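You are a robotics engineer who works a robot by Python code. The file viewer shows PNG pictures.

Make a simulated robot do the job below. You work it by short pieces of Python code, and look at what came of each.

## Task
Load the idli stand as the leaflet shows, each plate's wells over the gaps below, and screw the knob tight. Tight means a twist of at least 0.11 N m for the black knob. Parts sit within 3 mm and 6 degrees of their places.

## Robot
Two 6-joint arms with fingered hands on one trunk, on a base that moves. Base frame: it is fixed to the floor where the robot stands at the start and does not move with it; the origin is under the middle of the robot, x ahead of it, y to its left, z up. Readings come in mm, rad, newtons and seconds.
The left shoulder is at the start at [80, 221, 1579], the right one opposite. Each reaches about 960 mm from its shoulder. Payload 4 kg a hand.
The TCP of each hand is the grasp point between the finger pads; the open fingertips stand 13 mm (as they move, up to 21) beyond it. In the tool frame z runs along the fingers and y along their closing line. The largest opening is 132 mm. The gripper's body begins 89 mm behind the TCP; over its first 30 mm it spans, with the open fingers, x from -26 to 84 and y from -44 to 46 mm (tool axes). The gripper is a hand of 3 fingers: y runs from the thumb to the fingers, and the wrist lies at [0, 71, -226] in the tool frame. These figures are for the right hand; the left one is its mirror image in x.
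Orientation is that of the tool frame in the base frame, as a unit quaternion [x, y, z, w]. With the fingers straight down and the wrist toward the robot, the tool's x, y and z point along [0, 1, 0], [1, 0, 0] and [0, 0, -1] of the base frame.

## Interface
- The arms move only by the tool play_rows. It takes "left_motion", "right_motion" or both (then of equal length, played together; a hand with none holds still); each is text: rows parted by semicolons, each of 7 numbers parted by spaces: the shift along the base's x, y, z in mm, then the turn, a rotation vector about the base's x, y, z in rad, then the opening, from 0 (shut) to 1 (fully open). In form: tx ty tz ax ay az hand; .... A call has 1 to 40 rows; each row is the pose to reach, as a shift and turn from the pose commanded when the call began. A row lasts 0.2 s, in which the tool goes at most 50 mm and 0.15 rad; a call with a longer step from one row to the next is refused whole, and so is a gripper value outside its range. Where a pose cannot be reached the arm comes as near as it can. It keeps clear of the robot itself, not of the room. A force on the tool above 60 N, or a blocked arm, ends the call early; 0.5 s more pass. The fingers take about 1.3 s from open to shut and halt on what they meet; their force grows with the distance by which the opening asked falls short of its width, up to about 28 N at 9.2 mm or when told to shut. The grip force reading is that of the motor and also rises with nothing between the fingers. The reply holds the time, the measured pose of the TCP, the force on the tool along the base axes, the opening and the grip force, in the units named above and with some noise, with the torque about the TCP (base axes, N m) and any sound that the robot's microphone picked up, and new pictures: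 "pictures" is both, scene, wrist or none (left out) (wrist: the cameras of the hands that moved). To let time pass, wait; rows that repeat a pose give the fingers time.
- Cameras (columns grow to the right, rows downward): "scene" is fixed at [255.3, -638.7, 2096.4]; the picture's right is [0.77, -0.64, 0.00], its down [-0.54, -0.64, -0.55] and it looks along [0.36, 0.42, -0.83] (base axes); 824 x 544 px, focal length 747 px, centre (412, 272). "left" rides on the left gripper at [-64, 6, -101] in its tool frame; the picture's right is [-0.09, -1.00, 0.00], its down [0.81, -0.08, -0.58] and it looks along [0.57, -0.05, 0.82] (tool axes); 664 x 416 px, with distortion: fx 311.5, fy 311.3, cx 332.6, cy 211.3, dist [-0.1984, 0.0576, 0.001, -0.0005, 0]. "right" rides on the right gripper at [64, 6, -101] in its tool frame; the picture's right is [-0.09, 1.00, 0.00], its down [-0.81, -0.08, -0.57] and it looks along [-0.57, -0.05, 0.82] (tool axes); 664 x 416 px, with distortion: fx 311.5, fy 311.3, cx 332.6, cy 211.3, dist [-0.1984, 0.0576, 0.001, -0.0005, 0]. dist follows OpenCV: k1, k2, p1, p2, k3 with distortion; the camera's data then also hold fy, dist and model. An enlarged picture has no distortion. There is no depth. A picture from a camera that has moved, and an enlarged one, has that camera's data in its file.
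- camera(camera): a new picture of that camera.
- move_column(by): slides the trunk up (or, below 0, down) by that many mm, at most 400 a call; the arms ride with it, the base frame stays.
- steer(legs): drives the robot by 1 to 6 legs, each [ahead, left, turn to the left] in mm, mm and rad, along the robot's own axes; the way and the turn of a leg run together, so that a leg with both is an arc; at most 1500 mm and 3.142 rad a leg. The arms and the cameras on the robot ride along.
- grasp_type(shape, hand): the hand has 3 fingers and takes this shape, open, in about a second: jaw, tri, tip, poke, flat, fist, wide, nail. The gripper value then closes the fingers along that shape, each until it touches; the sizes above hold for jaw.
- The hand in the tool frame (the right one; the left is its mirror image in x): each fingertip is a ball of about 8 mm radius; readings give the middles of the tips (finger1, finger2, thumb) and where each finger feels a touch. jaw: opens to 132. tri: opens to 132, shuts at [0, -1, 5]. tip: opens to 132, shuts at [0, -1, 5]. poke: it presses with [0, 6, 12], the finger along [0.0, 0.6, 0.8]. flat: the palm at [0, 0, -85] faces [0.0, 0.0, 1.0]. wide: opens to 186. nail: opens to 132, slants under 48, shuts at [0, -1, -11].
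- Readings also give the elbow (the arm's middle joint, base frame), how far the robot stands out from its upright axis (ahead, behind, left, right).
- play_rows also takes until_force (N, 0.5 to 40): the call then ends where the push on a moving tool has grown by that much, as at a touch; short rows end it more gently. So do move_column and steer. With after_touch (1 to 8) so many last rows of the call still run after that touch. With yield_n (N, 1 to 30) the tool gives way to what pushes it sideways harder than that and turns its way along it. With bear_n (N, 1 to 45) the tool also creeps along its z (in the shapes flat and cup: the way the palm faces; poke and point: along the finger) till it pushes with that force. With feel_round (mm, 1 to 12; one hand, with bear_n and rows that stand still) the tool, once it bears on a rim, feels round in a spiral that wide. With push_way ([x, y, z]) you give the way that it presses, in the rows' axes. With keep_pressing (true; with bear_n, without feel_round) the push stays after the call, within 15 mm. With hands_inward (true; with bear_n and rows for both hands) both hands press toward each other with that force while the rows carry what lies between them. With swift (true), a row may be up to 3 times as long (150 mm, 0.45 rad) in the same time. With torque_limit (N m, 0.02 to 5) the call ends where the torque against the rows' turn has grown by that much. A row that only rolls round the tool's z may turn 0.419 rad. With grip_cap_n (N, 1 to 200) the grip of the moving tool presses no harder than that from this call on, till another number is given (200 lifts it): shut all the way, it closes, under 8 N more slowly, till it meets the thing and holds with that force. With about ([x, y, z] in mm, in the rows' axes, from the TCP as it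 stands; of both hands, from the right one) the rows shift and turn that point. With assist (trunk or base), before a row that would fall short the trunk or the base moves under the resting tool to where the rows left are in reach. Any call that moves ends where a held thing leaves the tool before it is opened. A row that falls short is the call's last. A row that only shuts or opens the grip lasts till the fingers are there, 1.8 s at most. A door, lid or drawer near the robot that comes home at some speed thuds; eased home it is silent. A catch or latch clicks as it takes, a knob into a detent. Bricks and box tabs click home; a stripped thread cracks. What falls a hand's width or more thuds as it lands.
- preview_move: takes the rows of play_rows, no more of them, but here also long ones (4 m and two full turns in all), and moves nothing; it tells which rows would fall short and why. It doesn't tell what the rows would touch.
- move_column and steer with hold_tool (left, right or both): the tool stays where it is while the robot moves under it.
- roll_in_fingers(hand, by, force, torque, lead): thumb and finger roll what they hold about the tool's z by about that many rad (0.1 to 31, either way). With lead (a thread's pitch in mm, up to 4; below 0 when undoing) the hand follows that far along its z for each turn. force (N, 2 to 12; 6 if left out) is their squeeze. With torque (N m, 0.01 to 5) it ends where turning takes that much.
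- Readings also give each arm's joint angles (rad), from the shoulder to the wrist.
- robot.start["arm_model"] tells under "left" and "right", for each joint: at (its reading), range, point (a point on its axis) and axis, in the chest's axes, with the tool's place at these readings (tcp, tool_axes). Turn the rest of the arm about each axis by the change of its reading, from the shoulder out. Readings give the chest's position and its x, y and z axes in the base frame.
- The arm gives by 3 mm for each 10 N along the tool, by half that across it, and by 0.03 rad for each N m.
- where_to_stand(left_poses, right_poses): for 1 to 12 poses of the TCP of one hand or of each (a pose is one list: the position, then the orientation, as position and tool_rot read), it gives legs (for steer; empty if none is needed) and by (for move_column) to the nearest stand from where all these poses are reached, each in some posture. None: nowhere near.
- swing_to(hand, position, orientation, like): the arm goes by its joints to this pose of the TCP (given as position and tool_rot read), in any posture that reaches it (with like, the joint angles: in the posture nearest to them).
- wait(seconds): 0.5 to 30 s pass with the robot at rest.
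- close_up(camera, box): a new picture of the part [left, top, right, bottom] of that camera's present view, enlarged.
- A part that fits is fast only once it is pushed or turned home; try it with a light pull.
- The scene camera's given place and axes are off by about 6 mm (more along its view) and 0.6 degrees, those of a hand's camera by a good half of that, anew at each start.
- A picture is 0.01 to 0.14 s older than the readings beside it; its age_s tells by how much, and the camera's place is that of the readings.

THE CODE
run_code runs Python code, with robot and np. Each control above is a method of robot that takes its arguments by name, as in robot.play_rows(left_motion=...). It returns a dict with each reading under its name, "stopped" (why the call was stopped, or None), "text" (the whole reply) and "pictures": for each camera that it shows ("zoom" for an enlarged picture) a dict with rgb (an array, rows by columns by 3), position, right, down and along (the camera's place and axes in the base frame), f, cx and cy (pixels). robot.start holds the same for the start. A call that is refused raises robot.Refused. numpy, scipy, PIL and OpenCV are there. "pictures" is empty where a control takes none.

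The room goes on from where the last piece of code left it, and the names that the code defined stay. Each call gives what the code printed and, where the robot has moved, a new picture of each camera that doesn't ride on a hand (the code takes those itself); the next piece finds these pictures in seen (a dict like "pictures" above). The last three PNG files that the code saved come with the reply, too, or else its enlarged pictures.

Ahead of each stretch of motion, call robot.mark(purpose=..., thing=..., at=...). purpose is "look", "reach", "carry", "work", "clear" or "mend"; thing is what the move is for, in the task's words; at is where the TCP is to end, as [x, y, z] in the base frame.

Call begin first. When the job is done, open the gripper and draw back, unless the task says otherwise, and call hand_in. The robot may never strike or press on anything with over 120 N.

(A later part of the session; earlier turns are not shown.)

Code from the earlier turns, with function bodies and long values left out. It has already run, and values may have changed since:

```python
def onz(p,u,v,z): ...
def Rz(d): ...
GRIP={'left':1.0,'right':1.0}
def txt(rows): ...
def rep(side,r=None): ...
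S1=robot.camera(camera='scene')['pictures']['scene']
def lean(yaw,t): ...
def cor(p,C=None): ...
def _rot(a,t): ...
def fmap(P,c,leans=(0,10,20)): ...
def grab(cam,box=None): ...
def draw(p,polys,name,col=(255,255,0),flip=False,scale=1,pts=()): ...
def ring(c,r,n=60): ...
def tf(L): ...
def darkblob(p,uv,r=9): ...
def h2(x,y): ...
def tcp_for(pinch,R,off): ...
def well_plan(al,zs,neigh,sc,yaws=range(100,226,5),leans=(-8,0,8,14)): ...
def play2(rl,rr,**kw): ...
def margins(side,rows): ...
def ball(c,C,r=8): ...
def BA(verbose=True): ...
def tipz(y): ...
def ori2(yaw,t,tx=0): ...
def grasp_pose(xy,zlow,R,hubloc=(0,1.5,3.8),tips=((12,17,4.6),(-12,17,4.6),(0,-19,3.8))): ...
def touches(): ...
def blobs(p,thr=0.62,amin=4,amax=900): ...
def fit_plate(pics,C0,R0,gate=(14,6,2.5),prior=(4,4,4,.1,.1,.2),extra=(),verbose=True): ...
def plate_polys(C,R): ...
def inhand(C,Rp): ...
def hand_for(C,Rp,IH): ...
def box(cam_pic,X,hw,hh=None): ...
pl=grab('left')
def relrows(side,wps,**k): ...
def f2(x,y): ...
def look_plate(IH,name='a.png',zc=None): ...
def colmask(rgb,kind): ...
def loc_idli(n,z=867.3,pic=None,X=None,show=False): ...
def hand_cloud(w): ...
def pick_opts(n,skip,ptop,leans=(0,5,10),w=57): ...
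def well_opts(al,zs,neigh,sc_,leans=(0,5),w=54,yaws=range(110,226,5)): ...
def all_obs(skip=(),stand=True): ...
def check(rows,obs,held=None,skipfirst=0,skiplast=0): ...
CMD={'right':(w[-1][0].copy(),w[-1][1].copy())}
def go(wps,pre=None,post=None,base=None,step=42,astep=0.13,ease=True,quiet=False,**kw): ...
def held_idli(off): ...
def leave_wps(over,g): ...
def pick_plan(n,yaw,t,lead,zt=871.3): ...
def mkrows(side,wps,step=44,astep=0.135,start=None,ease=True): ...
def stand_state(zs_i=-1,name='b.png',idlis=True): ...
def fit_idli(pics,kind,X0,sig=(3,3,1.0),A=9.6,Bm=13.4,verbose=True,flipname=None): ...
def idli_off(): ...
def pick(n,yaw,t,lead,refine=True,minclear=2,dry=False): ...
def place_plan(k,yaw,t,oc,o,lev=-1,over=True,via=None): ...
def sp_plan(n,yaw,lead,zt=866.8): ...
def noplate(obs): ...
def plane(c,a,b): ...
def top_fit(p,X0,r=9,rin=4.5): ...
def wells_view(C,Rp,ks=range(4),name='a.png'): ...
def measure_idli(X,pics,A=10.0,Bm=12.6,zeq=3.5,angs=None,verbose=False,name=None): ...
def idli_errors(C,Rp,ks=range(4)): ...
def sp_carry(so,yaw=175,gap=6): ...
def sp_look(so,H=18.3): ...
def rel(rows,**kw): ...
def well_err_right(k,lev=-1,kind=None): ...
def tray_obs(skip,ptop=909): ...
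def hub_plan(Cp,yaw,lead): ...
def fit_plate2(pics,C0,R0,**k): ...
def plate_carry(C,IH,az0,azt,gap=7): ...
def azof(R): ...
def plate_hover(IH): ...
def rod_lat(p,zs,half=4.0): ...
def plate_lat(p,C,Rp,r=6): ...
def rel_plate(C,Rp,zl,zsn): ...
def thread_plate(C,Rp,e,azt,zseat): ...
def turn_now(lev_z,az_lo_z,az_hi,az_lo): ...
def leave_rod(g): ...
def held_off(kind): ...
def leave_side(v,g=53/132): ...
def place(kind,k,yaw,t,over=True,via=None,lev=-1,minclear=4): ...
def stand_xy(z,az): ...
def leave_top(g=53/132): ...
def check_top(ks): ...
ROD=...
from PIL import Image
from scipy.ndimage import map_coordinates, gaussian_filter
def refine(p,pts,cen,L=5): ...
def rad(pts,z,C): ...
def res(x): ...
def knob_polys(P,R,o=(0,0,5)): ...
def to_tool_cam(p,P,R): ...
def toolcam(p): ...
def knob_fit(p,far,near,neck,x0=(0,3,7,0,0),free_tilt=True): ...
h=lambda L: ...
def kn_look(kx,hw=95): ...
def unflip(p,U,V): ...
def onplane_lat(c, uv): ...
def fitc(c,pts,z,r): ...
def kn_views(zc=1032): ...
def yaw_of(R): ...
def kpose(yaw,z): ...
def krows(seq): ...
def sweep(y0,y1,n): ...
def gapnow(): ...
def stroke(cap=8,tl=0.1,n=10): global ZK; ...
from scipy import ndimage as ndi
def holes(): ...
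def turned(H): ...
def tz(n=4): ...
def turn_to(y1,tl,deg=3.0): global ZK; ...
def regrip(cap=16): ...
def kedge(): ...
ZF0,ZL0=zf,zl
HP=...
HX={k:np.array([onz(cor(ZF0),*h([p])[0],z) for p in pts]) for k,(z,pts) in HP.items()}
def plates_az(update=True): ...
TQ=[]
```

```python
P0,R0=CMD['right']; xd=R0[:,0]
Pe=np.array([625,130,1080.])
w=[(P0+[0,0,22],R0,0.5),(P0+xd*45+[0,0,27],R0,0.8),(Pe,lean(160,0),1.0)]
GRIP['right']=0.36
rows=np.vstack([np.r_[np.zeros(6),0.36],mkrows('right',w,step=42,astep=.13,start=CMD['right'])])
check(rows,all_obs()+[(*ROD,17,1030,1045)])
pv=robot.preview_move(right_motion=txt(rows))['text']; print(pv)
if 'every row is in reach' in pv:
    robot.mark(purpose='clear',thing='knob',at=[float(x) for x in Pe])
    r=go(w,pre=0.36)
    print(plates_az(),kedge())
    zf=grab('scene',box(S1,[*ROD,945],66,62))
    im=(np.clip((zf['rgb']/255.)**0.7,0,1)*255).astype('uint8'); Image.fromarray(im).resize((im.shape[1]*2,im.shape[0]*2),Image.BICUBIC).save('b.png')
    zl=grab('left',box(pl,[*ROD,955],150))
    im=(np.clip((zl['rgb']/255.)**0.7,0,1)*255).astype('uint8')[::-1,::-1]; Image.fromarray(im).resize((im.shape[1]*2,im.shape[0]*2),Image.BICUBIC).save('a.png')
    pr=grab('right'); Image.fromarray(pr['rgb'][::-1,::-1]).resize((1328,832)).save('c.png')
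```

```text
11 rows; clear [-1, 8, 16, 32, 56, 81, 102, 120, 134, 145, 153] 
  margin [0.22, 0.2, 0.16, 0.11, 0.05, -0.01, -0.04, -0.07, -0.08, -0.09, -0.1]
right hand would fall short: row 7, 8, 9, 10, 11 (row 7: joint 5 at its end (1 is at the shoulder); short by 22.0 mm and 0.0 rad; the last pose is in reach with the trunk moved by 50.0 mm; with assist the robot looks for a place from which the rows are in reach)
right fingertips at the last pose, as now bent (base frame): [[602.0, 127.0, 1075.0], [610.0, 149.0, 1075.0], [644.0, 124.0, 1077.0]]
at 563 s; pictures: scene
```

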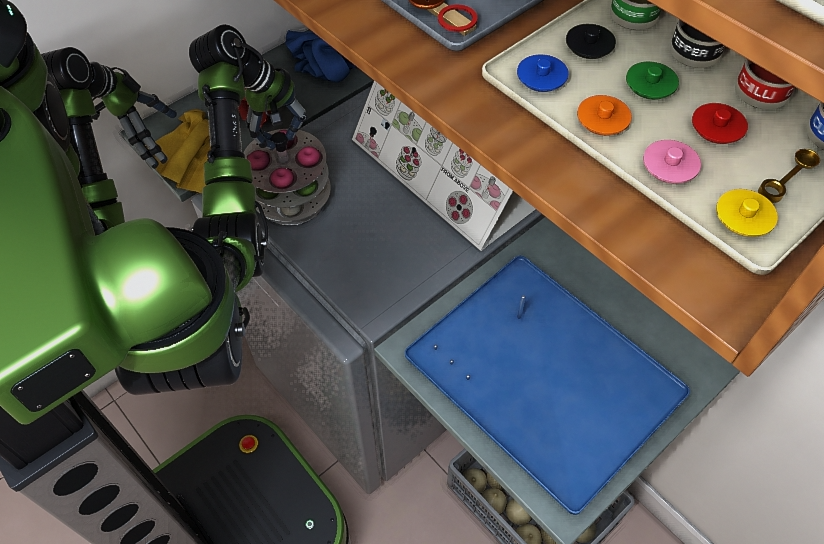

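```python
Pe=np.array([735,90,1060.])
w=[(P0+[0,0,20],R0,0.5),(P0+xd*45+[0,0,24],lean(163,0),0.8),(Pe,lean(170,0),1.0)]
rows=np.vstack([np.r_[np.zeros(6),0.36],mkrows('right',w,step=42,astep=.13,start=CMD['right'])])
cl_,mg=check(rows,all_obs()+[(*ROD,17,1030,1045)])
pv=robot.preview_move(right_motion=txt(rows))['text']; print(pv)
if 'every row is in reach' in pv and min(cl_[1:])>4:
    robot.mark(purpose='clear',thing='knob',at=[float(x) for x in Pe])
    r=go(w,pre=0.36)
    print(plates_az(),kedge())
    zf=grab('scene',box(S1,[*ROD,945],66,62))
    im=(np.clip((zf['rgb']/255.)**0.7,0,1)*255).astype('uint8'); Image.fromarray(im).resize((im.shape[1]*2,im.shape[0]*2),Image.BICUBIC).save('b.png')
    zl=grab('left',box(pl,[*ROD,955],150))
    im=(np.clip((zl['rgb']/255.)**0.7,0,1)*255).astype('uint8')[::-1,::-1]; Image.fromarray(im).resize((im.shape[1]*2,im.shape[0]*2),Image.BICUBIC).save('a.png')
    pr=grab('right'); Image.fromarray(pr['rgb'][::-1,::-1]).resize((1328,832)).save('c.png')
```

```text
12 rows; clear [-1, 8, 16, 31, 50, 64, 78, 97, 112, 124, 133, 140] 
  margin [0.22, 0.2, 0.18, 0.14, 0.13, 0.12, 0.12, 0.12, 0.13, 0.14, 0.15, 0.15]
every row is in reach
right fingertips at the last pose, as now bent (base frame): [[713.0, 83.0, 1055.0], [717.0, 107.0, 1055.0], [754.0, 88.0, 1057.0]]
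stopped: None | pos [ 734.9   90.4 1060.1] F [0.4, -0.1, 0.0] T [-0.02, -0.03, 0.02] open 132.1 grip 0.0 q [-0.66  0.4   0.    2.   -0.52 -1.85 -2.59] chest [238.7, 54.1, 1389.6]
   err [-0.1  0.4  0.1] [-0.09 -0.07 -0.23]
{3: None, 2: None, 1: None} (np.float64(379.46), np.float64(506.27))
at 567 s; pictures: scene, b.png, a.png, c.png
```

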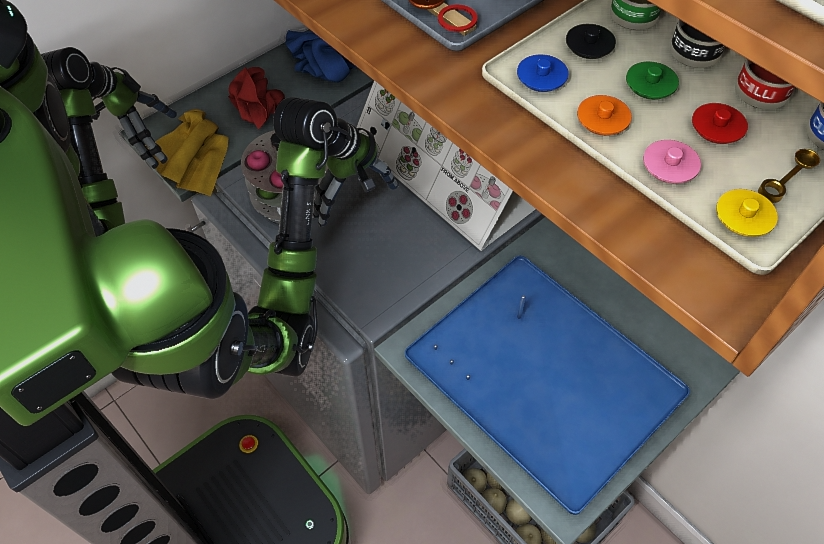

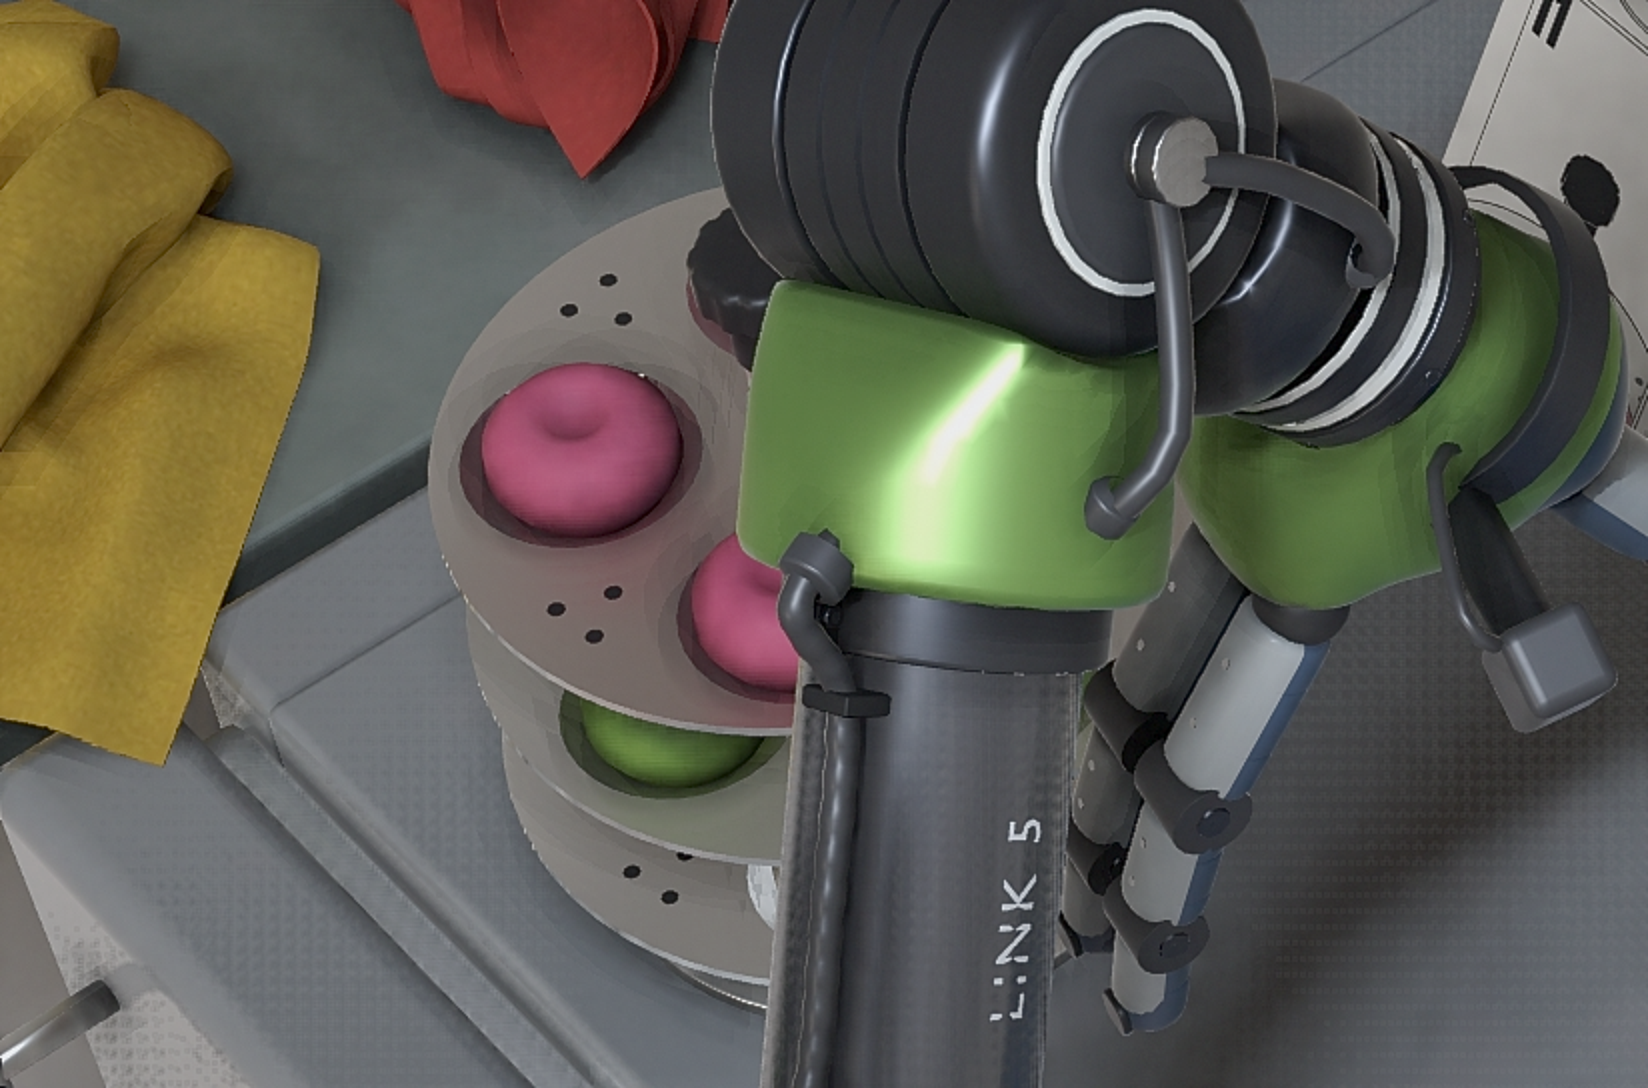

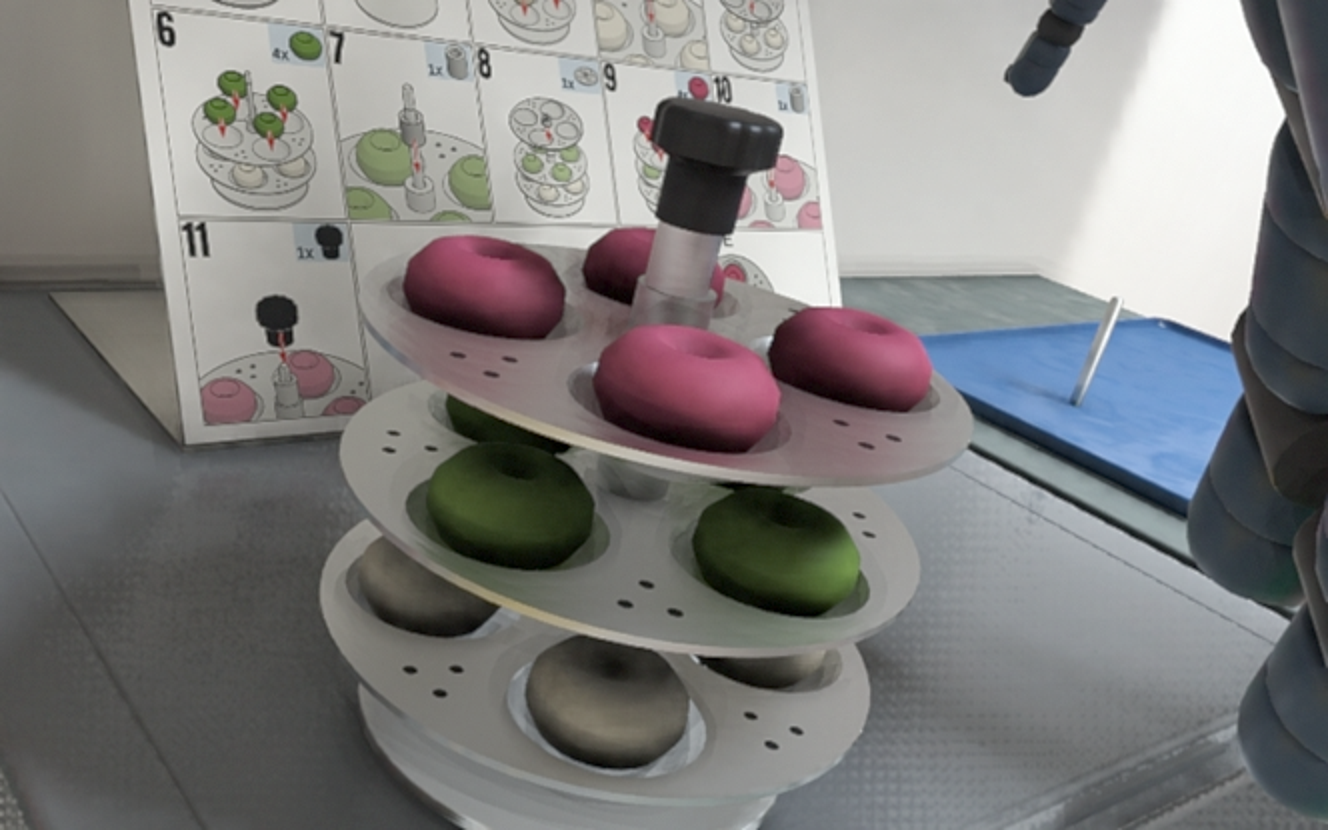

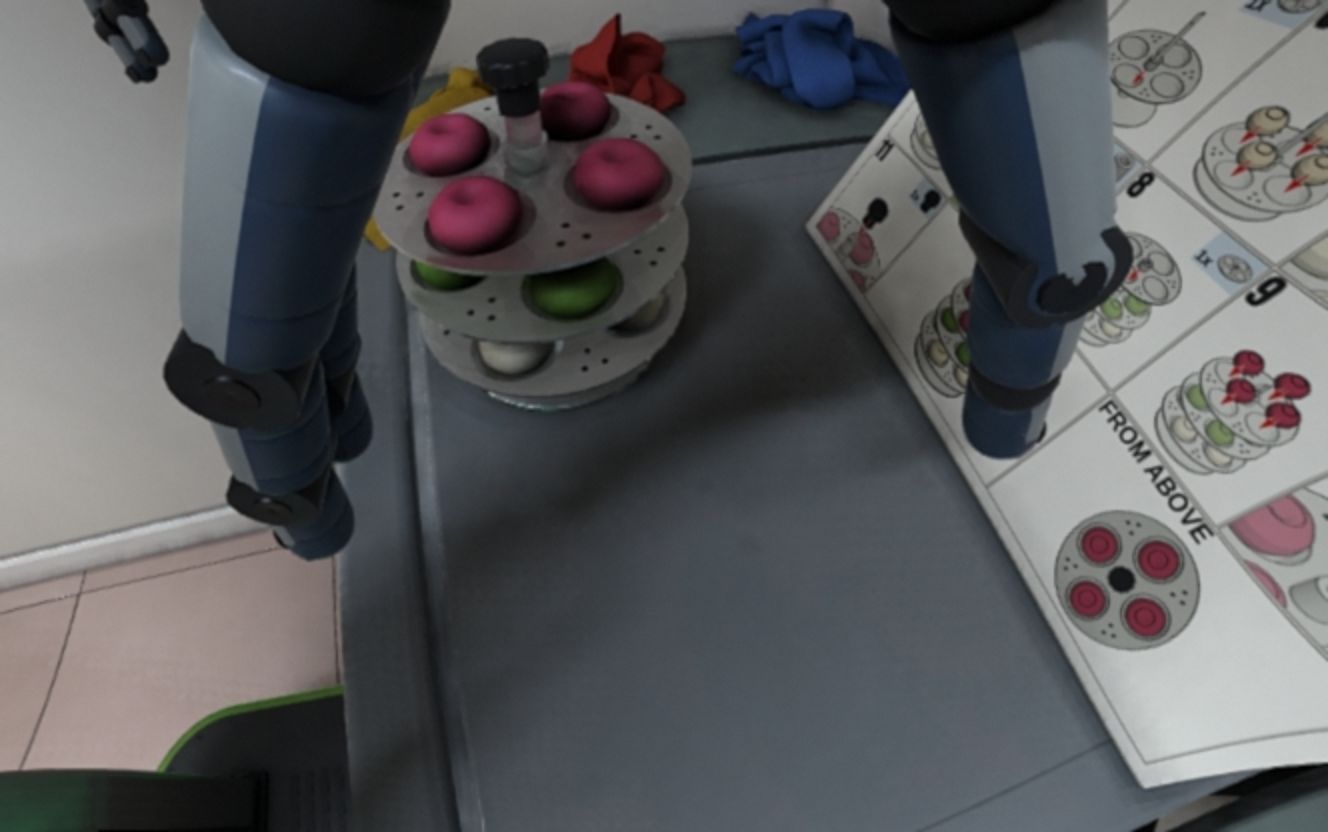

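```python
t32=turn_now(980.9,935.0,53.2,10.4); t21=turn_now(935.0,889.0,10.4,55.5); print(t32,t21)
zl=grab('left',box(pl,[*ROD,1032],52))
im=(np.clip((zl['rgb']/255.)**0.6,0,1)*255).astype('uint8')[::-1,::-1]; Image.fromarray(im).resize((im.shape[1]*2,im.shape[0]*2),Image.BICUBIC).save('a.png')
pr=grab('right'); zr=grab('right',box(pr,[*ROD,955],125,100))
im=(np.clip((zr['rgb']/255.)**0.7,0,1)*255).astype('uint8')[::-1,::-1]; Image.fromarray(im).resize((im.shape[1]*2,im.shape[0]*2),Image.BICUBIC).save('b.png')
```

```text
holes [0, 1, 2, 3, 4, 5] rms 0.07 C [724.51 324.37 981.47] tilt [ 0.03 -0.25] az 54.13
holes [0, 1, 2, 3, 4, 5, 7, 8] rms 0.03 C [724.24 324.16 935.67] tilt [-0.08 -0.22] az 10.68
turn 43.45
holes [0, 1, 2, 3, 4, 5, 7, 8] rms 0.03 C [724.22 324.17 935.69] tilt [-0.08 -0.22] az 10.67
holes [0, 1, 2, 3, 4, 5] rms 0.05 C [724.42 324.43 889.51] tilt [ 0.14 -0.19] az 56.03
turn 44.64
(43.447779115512766, 54.1259482251104, 10.678169109597631) (44.640587816268315, 10.67278424059712, 56.0321964243288)
at 567 s; pictures: a.png, b.png
```

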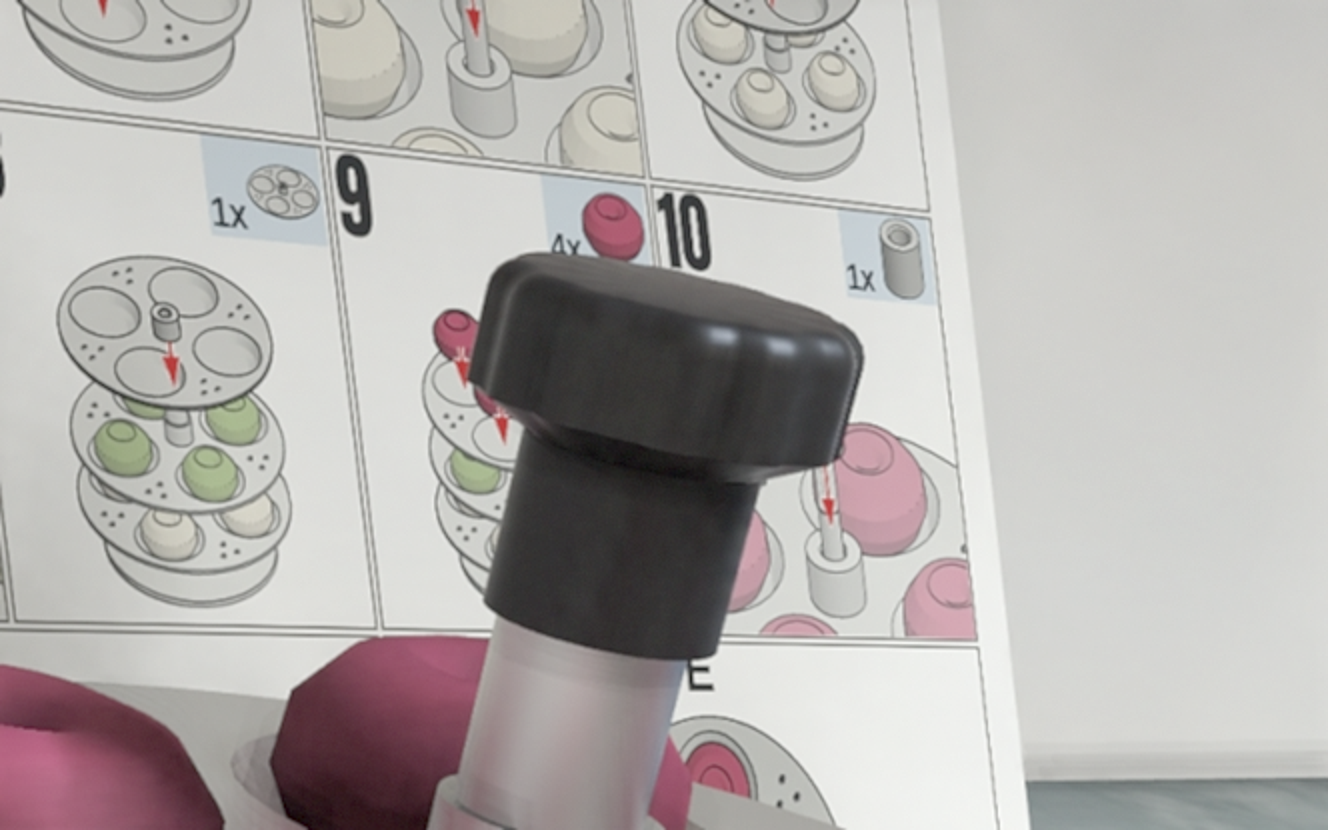

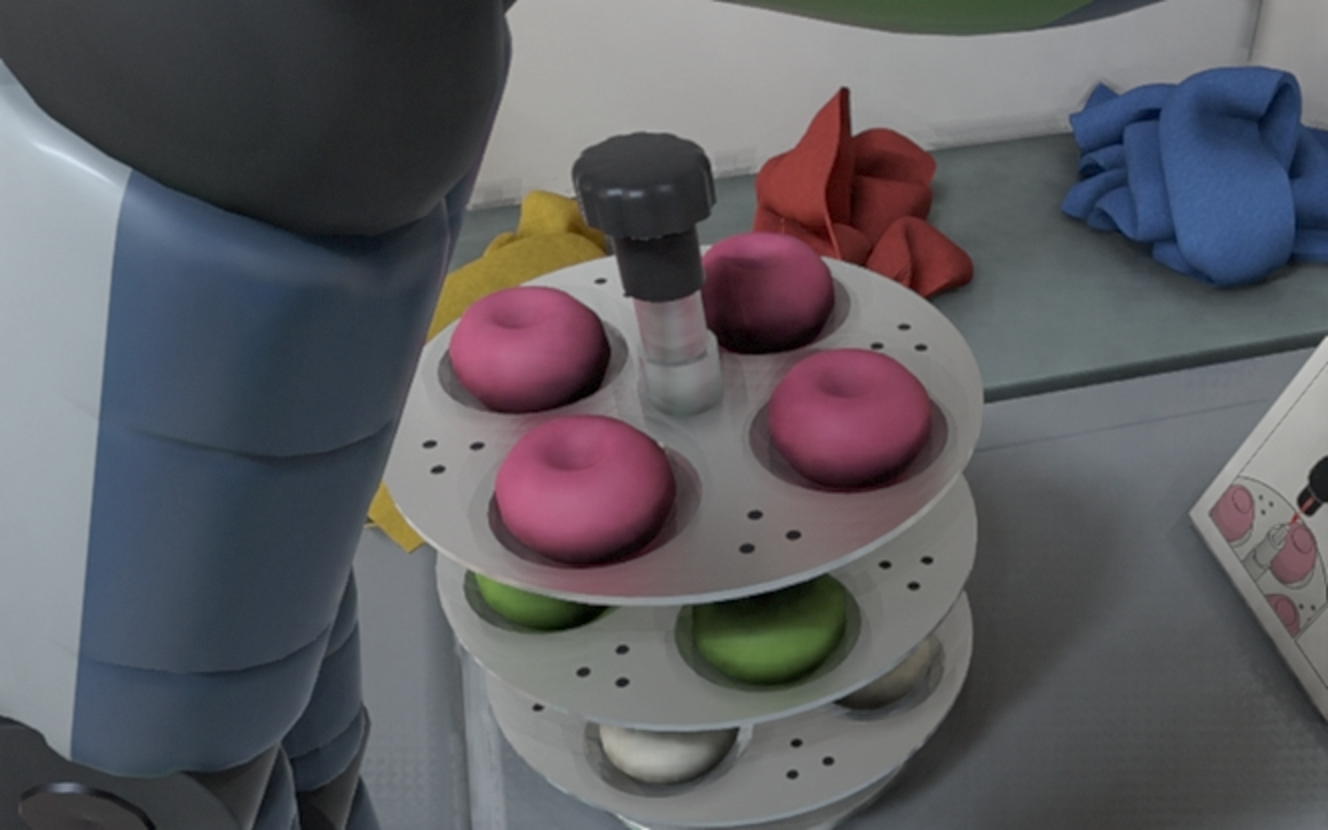

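```python
zl=grab('left',box(pl,[*ROD,981],100)); pr=grab('right'); zr=grab('right',box(pr,[*ROD,985],110,70))
C,Rp=fit_plate2([zl,zr],np.r_[ROD,981.2],Rz(54.1),prior=(3,3,2,.03,.03,.1),gate=(12,5,3),tol=.6)
for k in range(4):
    X=C+Rp@[51*np.cos(k*np.pi/2),51*np.sin(k*np.pi/2),0]
    try:
        pics=[grab('right',box(pr,X+[0,0,5],34,22)),grab('left',box(pl,X+[0,0,5],40,26))]
        x,fr,dbg=measure_idli(X,pics); print(k,'offset',x[:3].round(2),'|xy|',round(float(np.hypot(*x[:2])),2),'inl',round(fr,2))
    except Exception as e: print(k,e)
draw(zr,plate_polys(C,Rp)[3:],'a.png',scale=2,flip=True)
```

```text
holes [0, 1, 2, 3, 4, 5, 6, 7, 8, 9, 10, 11] rms 0.32 C [724.03 324.77 980.51] tilt [ 1.18 -1.07] az 54.09
0 offset [ 3.29 -0.9   0.05] |xy| 3.41 inl 0.54
1 offset [ 1.22 -2.21 -0.82] |xy| 2.53 inl 0.5
2 offset [-1.84  0.84 -0.66] |xy| 2.02 inl 0.55
3 offset [0.79 0.12 0.57] |xy| 0.8 inl 0.38
at 567 s; pictures: a.png
```

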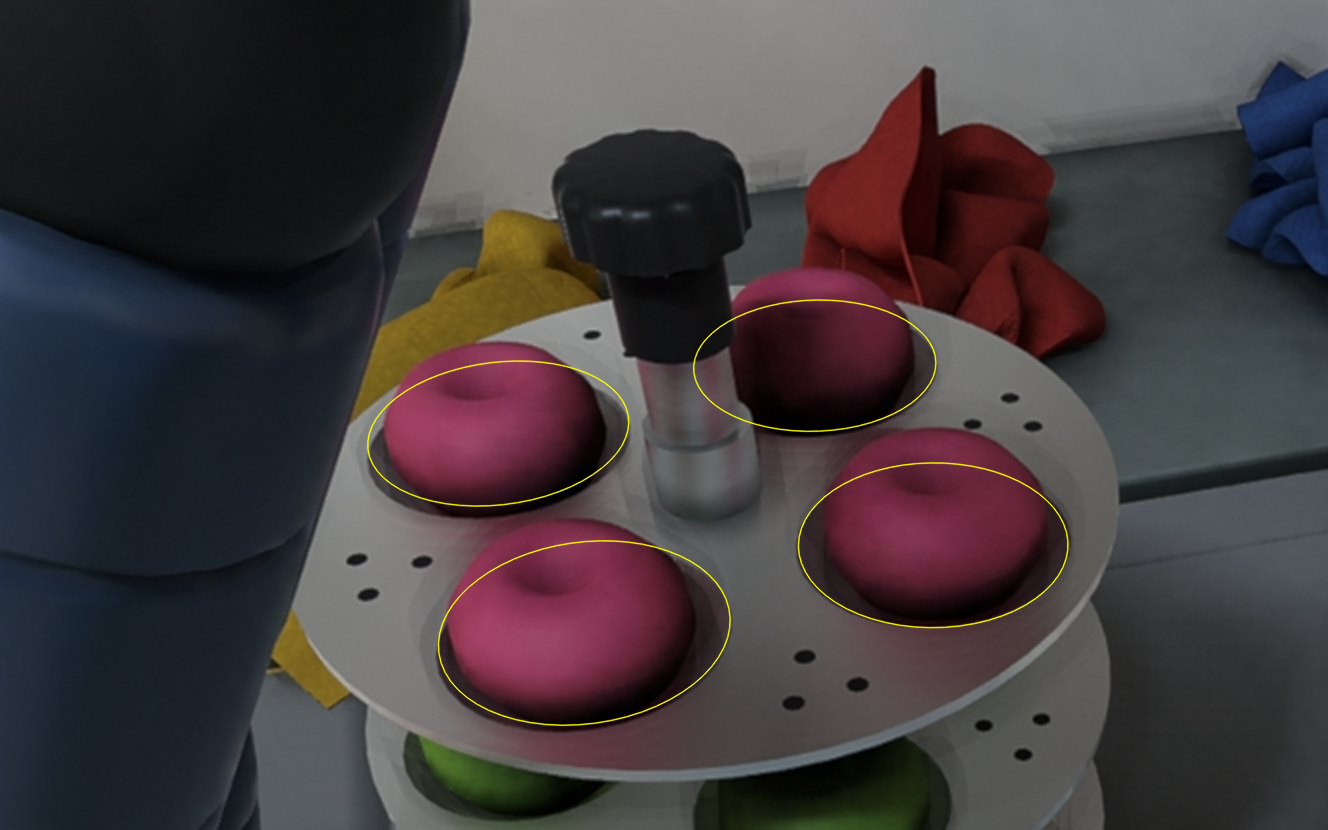

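```python
def registered(cam,ref,z,az,hw,hh=None,prior=(4,4,1.0,.006,.006,.1),gate=(20,7,3)):
    p=grab(cam,box(ref,[*ROD,z+3],hw,hh)); C,Rp=fit_plate2([p],np.r_[ROD,z],Rz(az),prior=prior,gate=gate,tol=.25)
    Q=Rz(az)@Rp.T; C0=np.r_[ROD,z]
    def fix(q):
        q=dict(q); q['position']=C0+Q@(np.array(q['position'],float)-C)
        for k in('right','down','along'): q[k]=Q@np.array(q[k],float)
        return q
    return fix,fix(p)
pr=grab('right')
fl,p_l=registered('left',pl,981.0,54.1,105)
fr_,p_r=registered('right',pr,981.0,54.1,110,70)
fs,p_s=registered('scene',S1,981.0,54.1,60,40)
C=np.r_[ROD,981.0]; Rp=Rz(54.1)
for k in range(4):
    X=C+Rp@[51*np.cos(k*np.pi/2),51*np.sin(k*np.pi/2),0]
    a=fr_(grab('right',box(pr,X+[0,0,5],34,22))); b_=fl(grab('left',box(pl,X+[0,0,5],40,26)))
    sets=[('R+L',[a,b_])]
    if k==1:
        s_=fs(grab('scene',box(S1,X+[0,0,5],22,14.5))); sets+=[('S+L',[s_,b_]),('all',[a,b_,s_])]
    for nm,pics in sets:
        x,fr,dbg=measure_idli(X,pics); print(k,nm,'offset',x[:3].round(2),'|xy|',round(float(np.hypot(*x[:2])),2),x[3:].round(2),'inl',round(fr,2))
draw(p_r,plate_polys(C,Rp)[3:],'a.png',scale=2,flip=True); draw(p_l,plate_polys(C,Rp)[3:],'b.png',scale=2,flip=True); draw(p_s,plate_polys(C,Rp)[3:],'c.png',scale=1.6)
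```

```text
holes [0, 1, 2, 3, 4, 5] rms 0.06 C [724.51 324.34 981.5 ] tilt [-0.03 -0.21] az 54.11
holes [2, 3, 4, 5, 6, 7, 8, 9, 10, 11] rms 0.03 C [723.62 323.09 980.23] tilt [0.02 0.11] az 54.3
holes [0, 1, 2, 3, 4, 5] rms 0.03 C [724.21 323.62 981.01] tilt [-0.04 -0.18] az 54.29
0 R+L offset [ 0.57  1.13 -0.1 ] |xy| 1.26 [-0.05 -0.11] inl 0.66
1 R+L offset [ 0.14 -1.03  0.12] |xy| 1.04 [ 0.13 -0.43] inl 0.73
1 S+L offset [ 0.49 -1.47 -0.1 ] |xy| 1.55 [ 0.13 -0.48] inl 0.76
1 all offset [ 0.34 -1.41  0.  ] |xy| 1.45 [ 0.12 -0.42] inl 0.75
2 R+L offset [-1.42  0.19  0.  ] |xy| 1.43 [ 0.1  -0.47] inl 0.75
3 R+L offset [ 0.75  0.99 -0.27] |xy| 1.24 [0.02 0.02] inl 0.54
at 567 s; pictures: a.png, b.png, c.png
```

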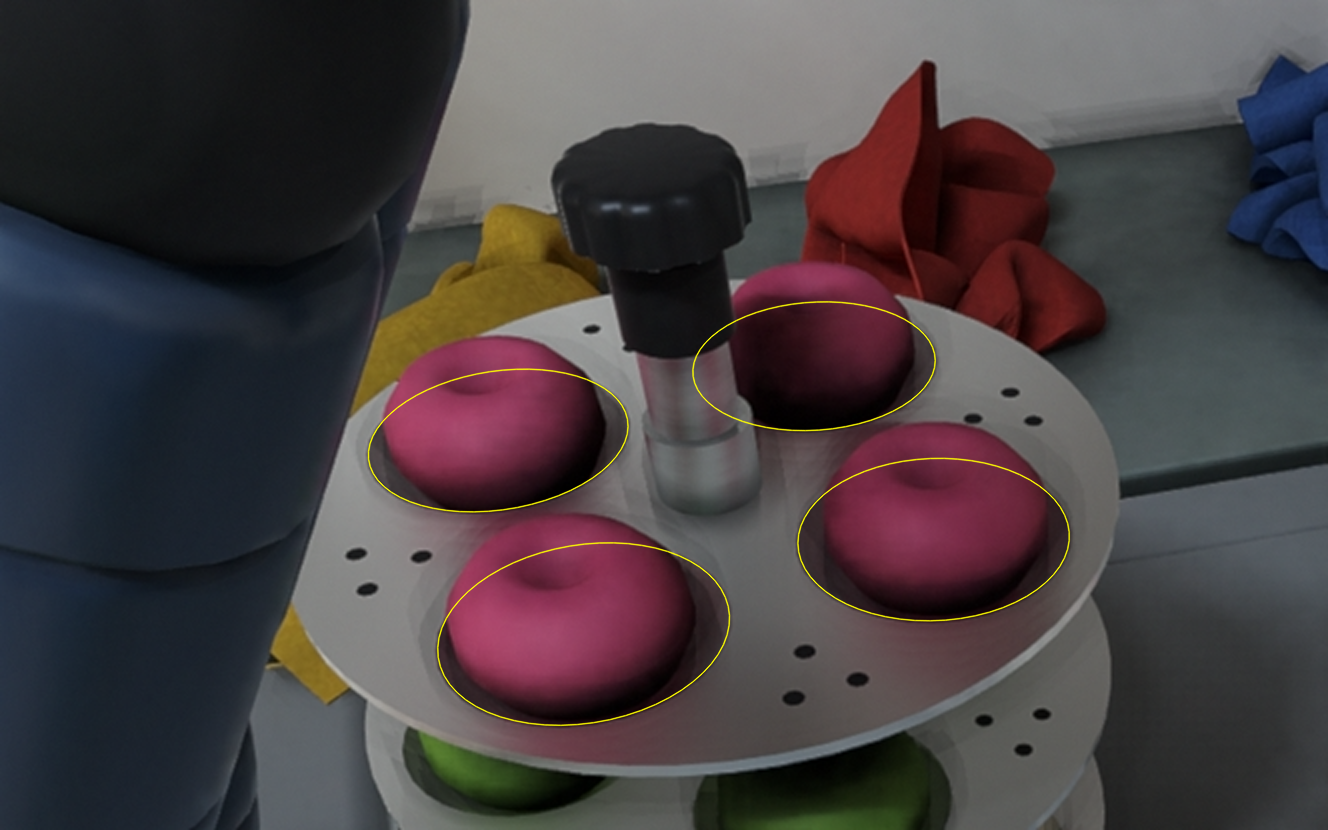

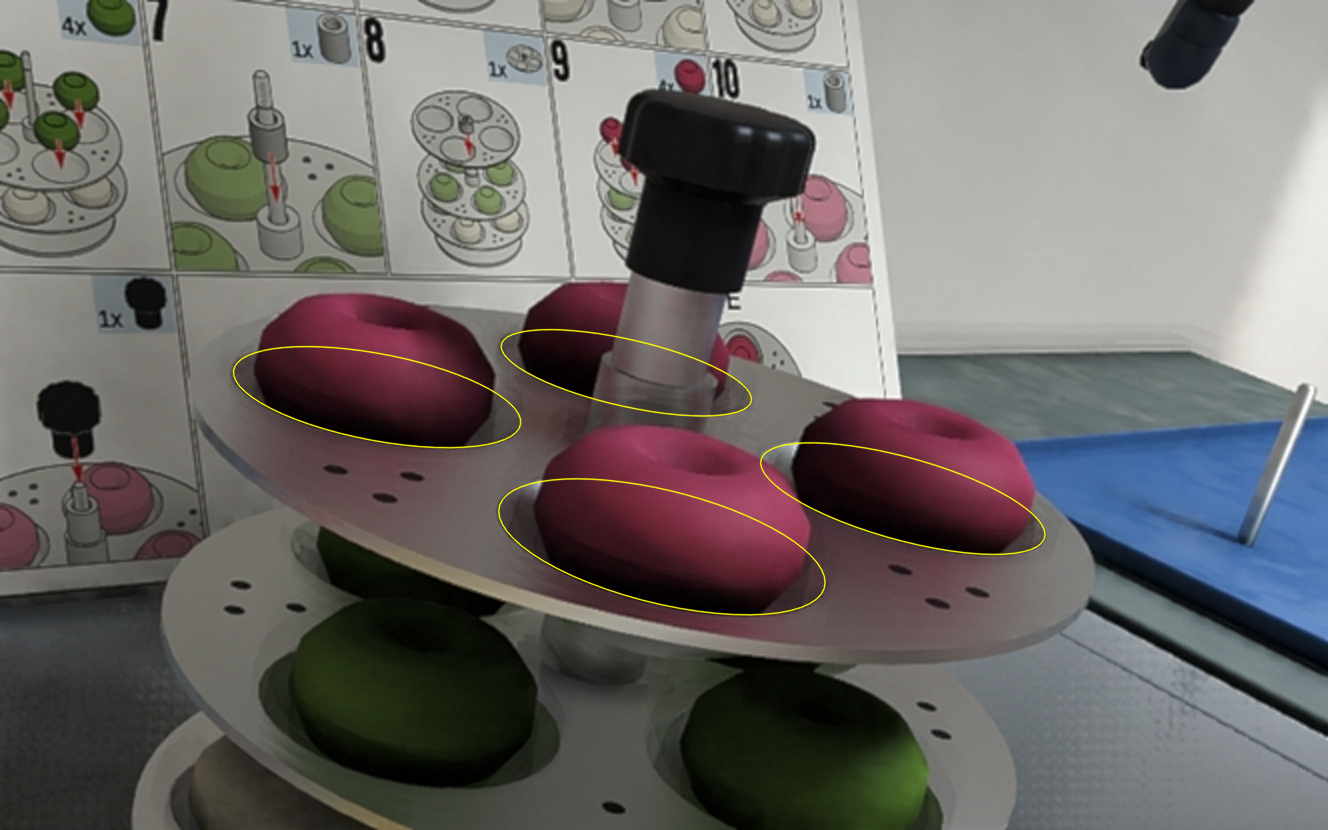

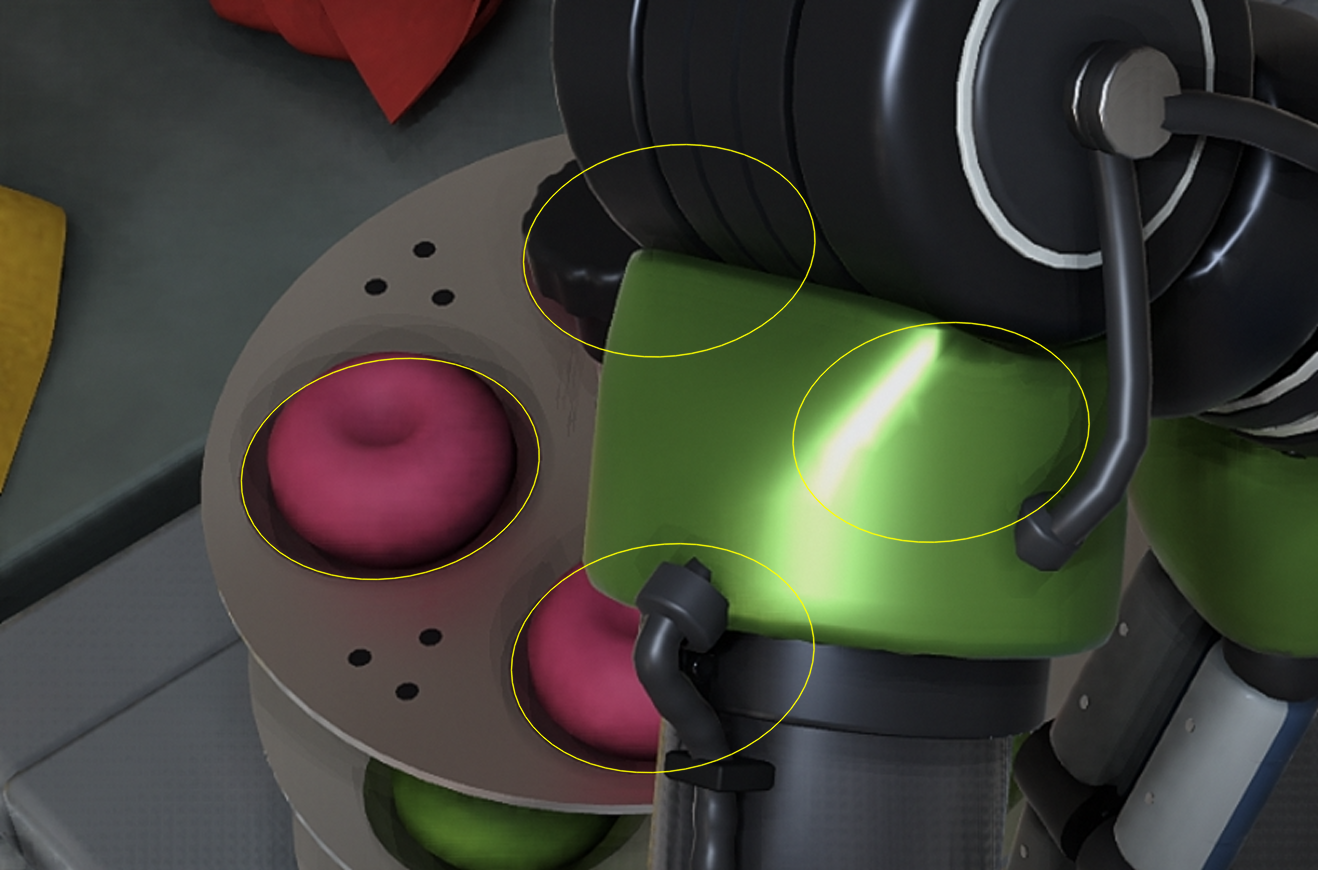

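Request:
hand_in()

```text
Handed in.
```

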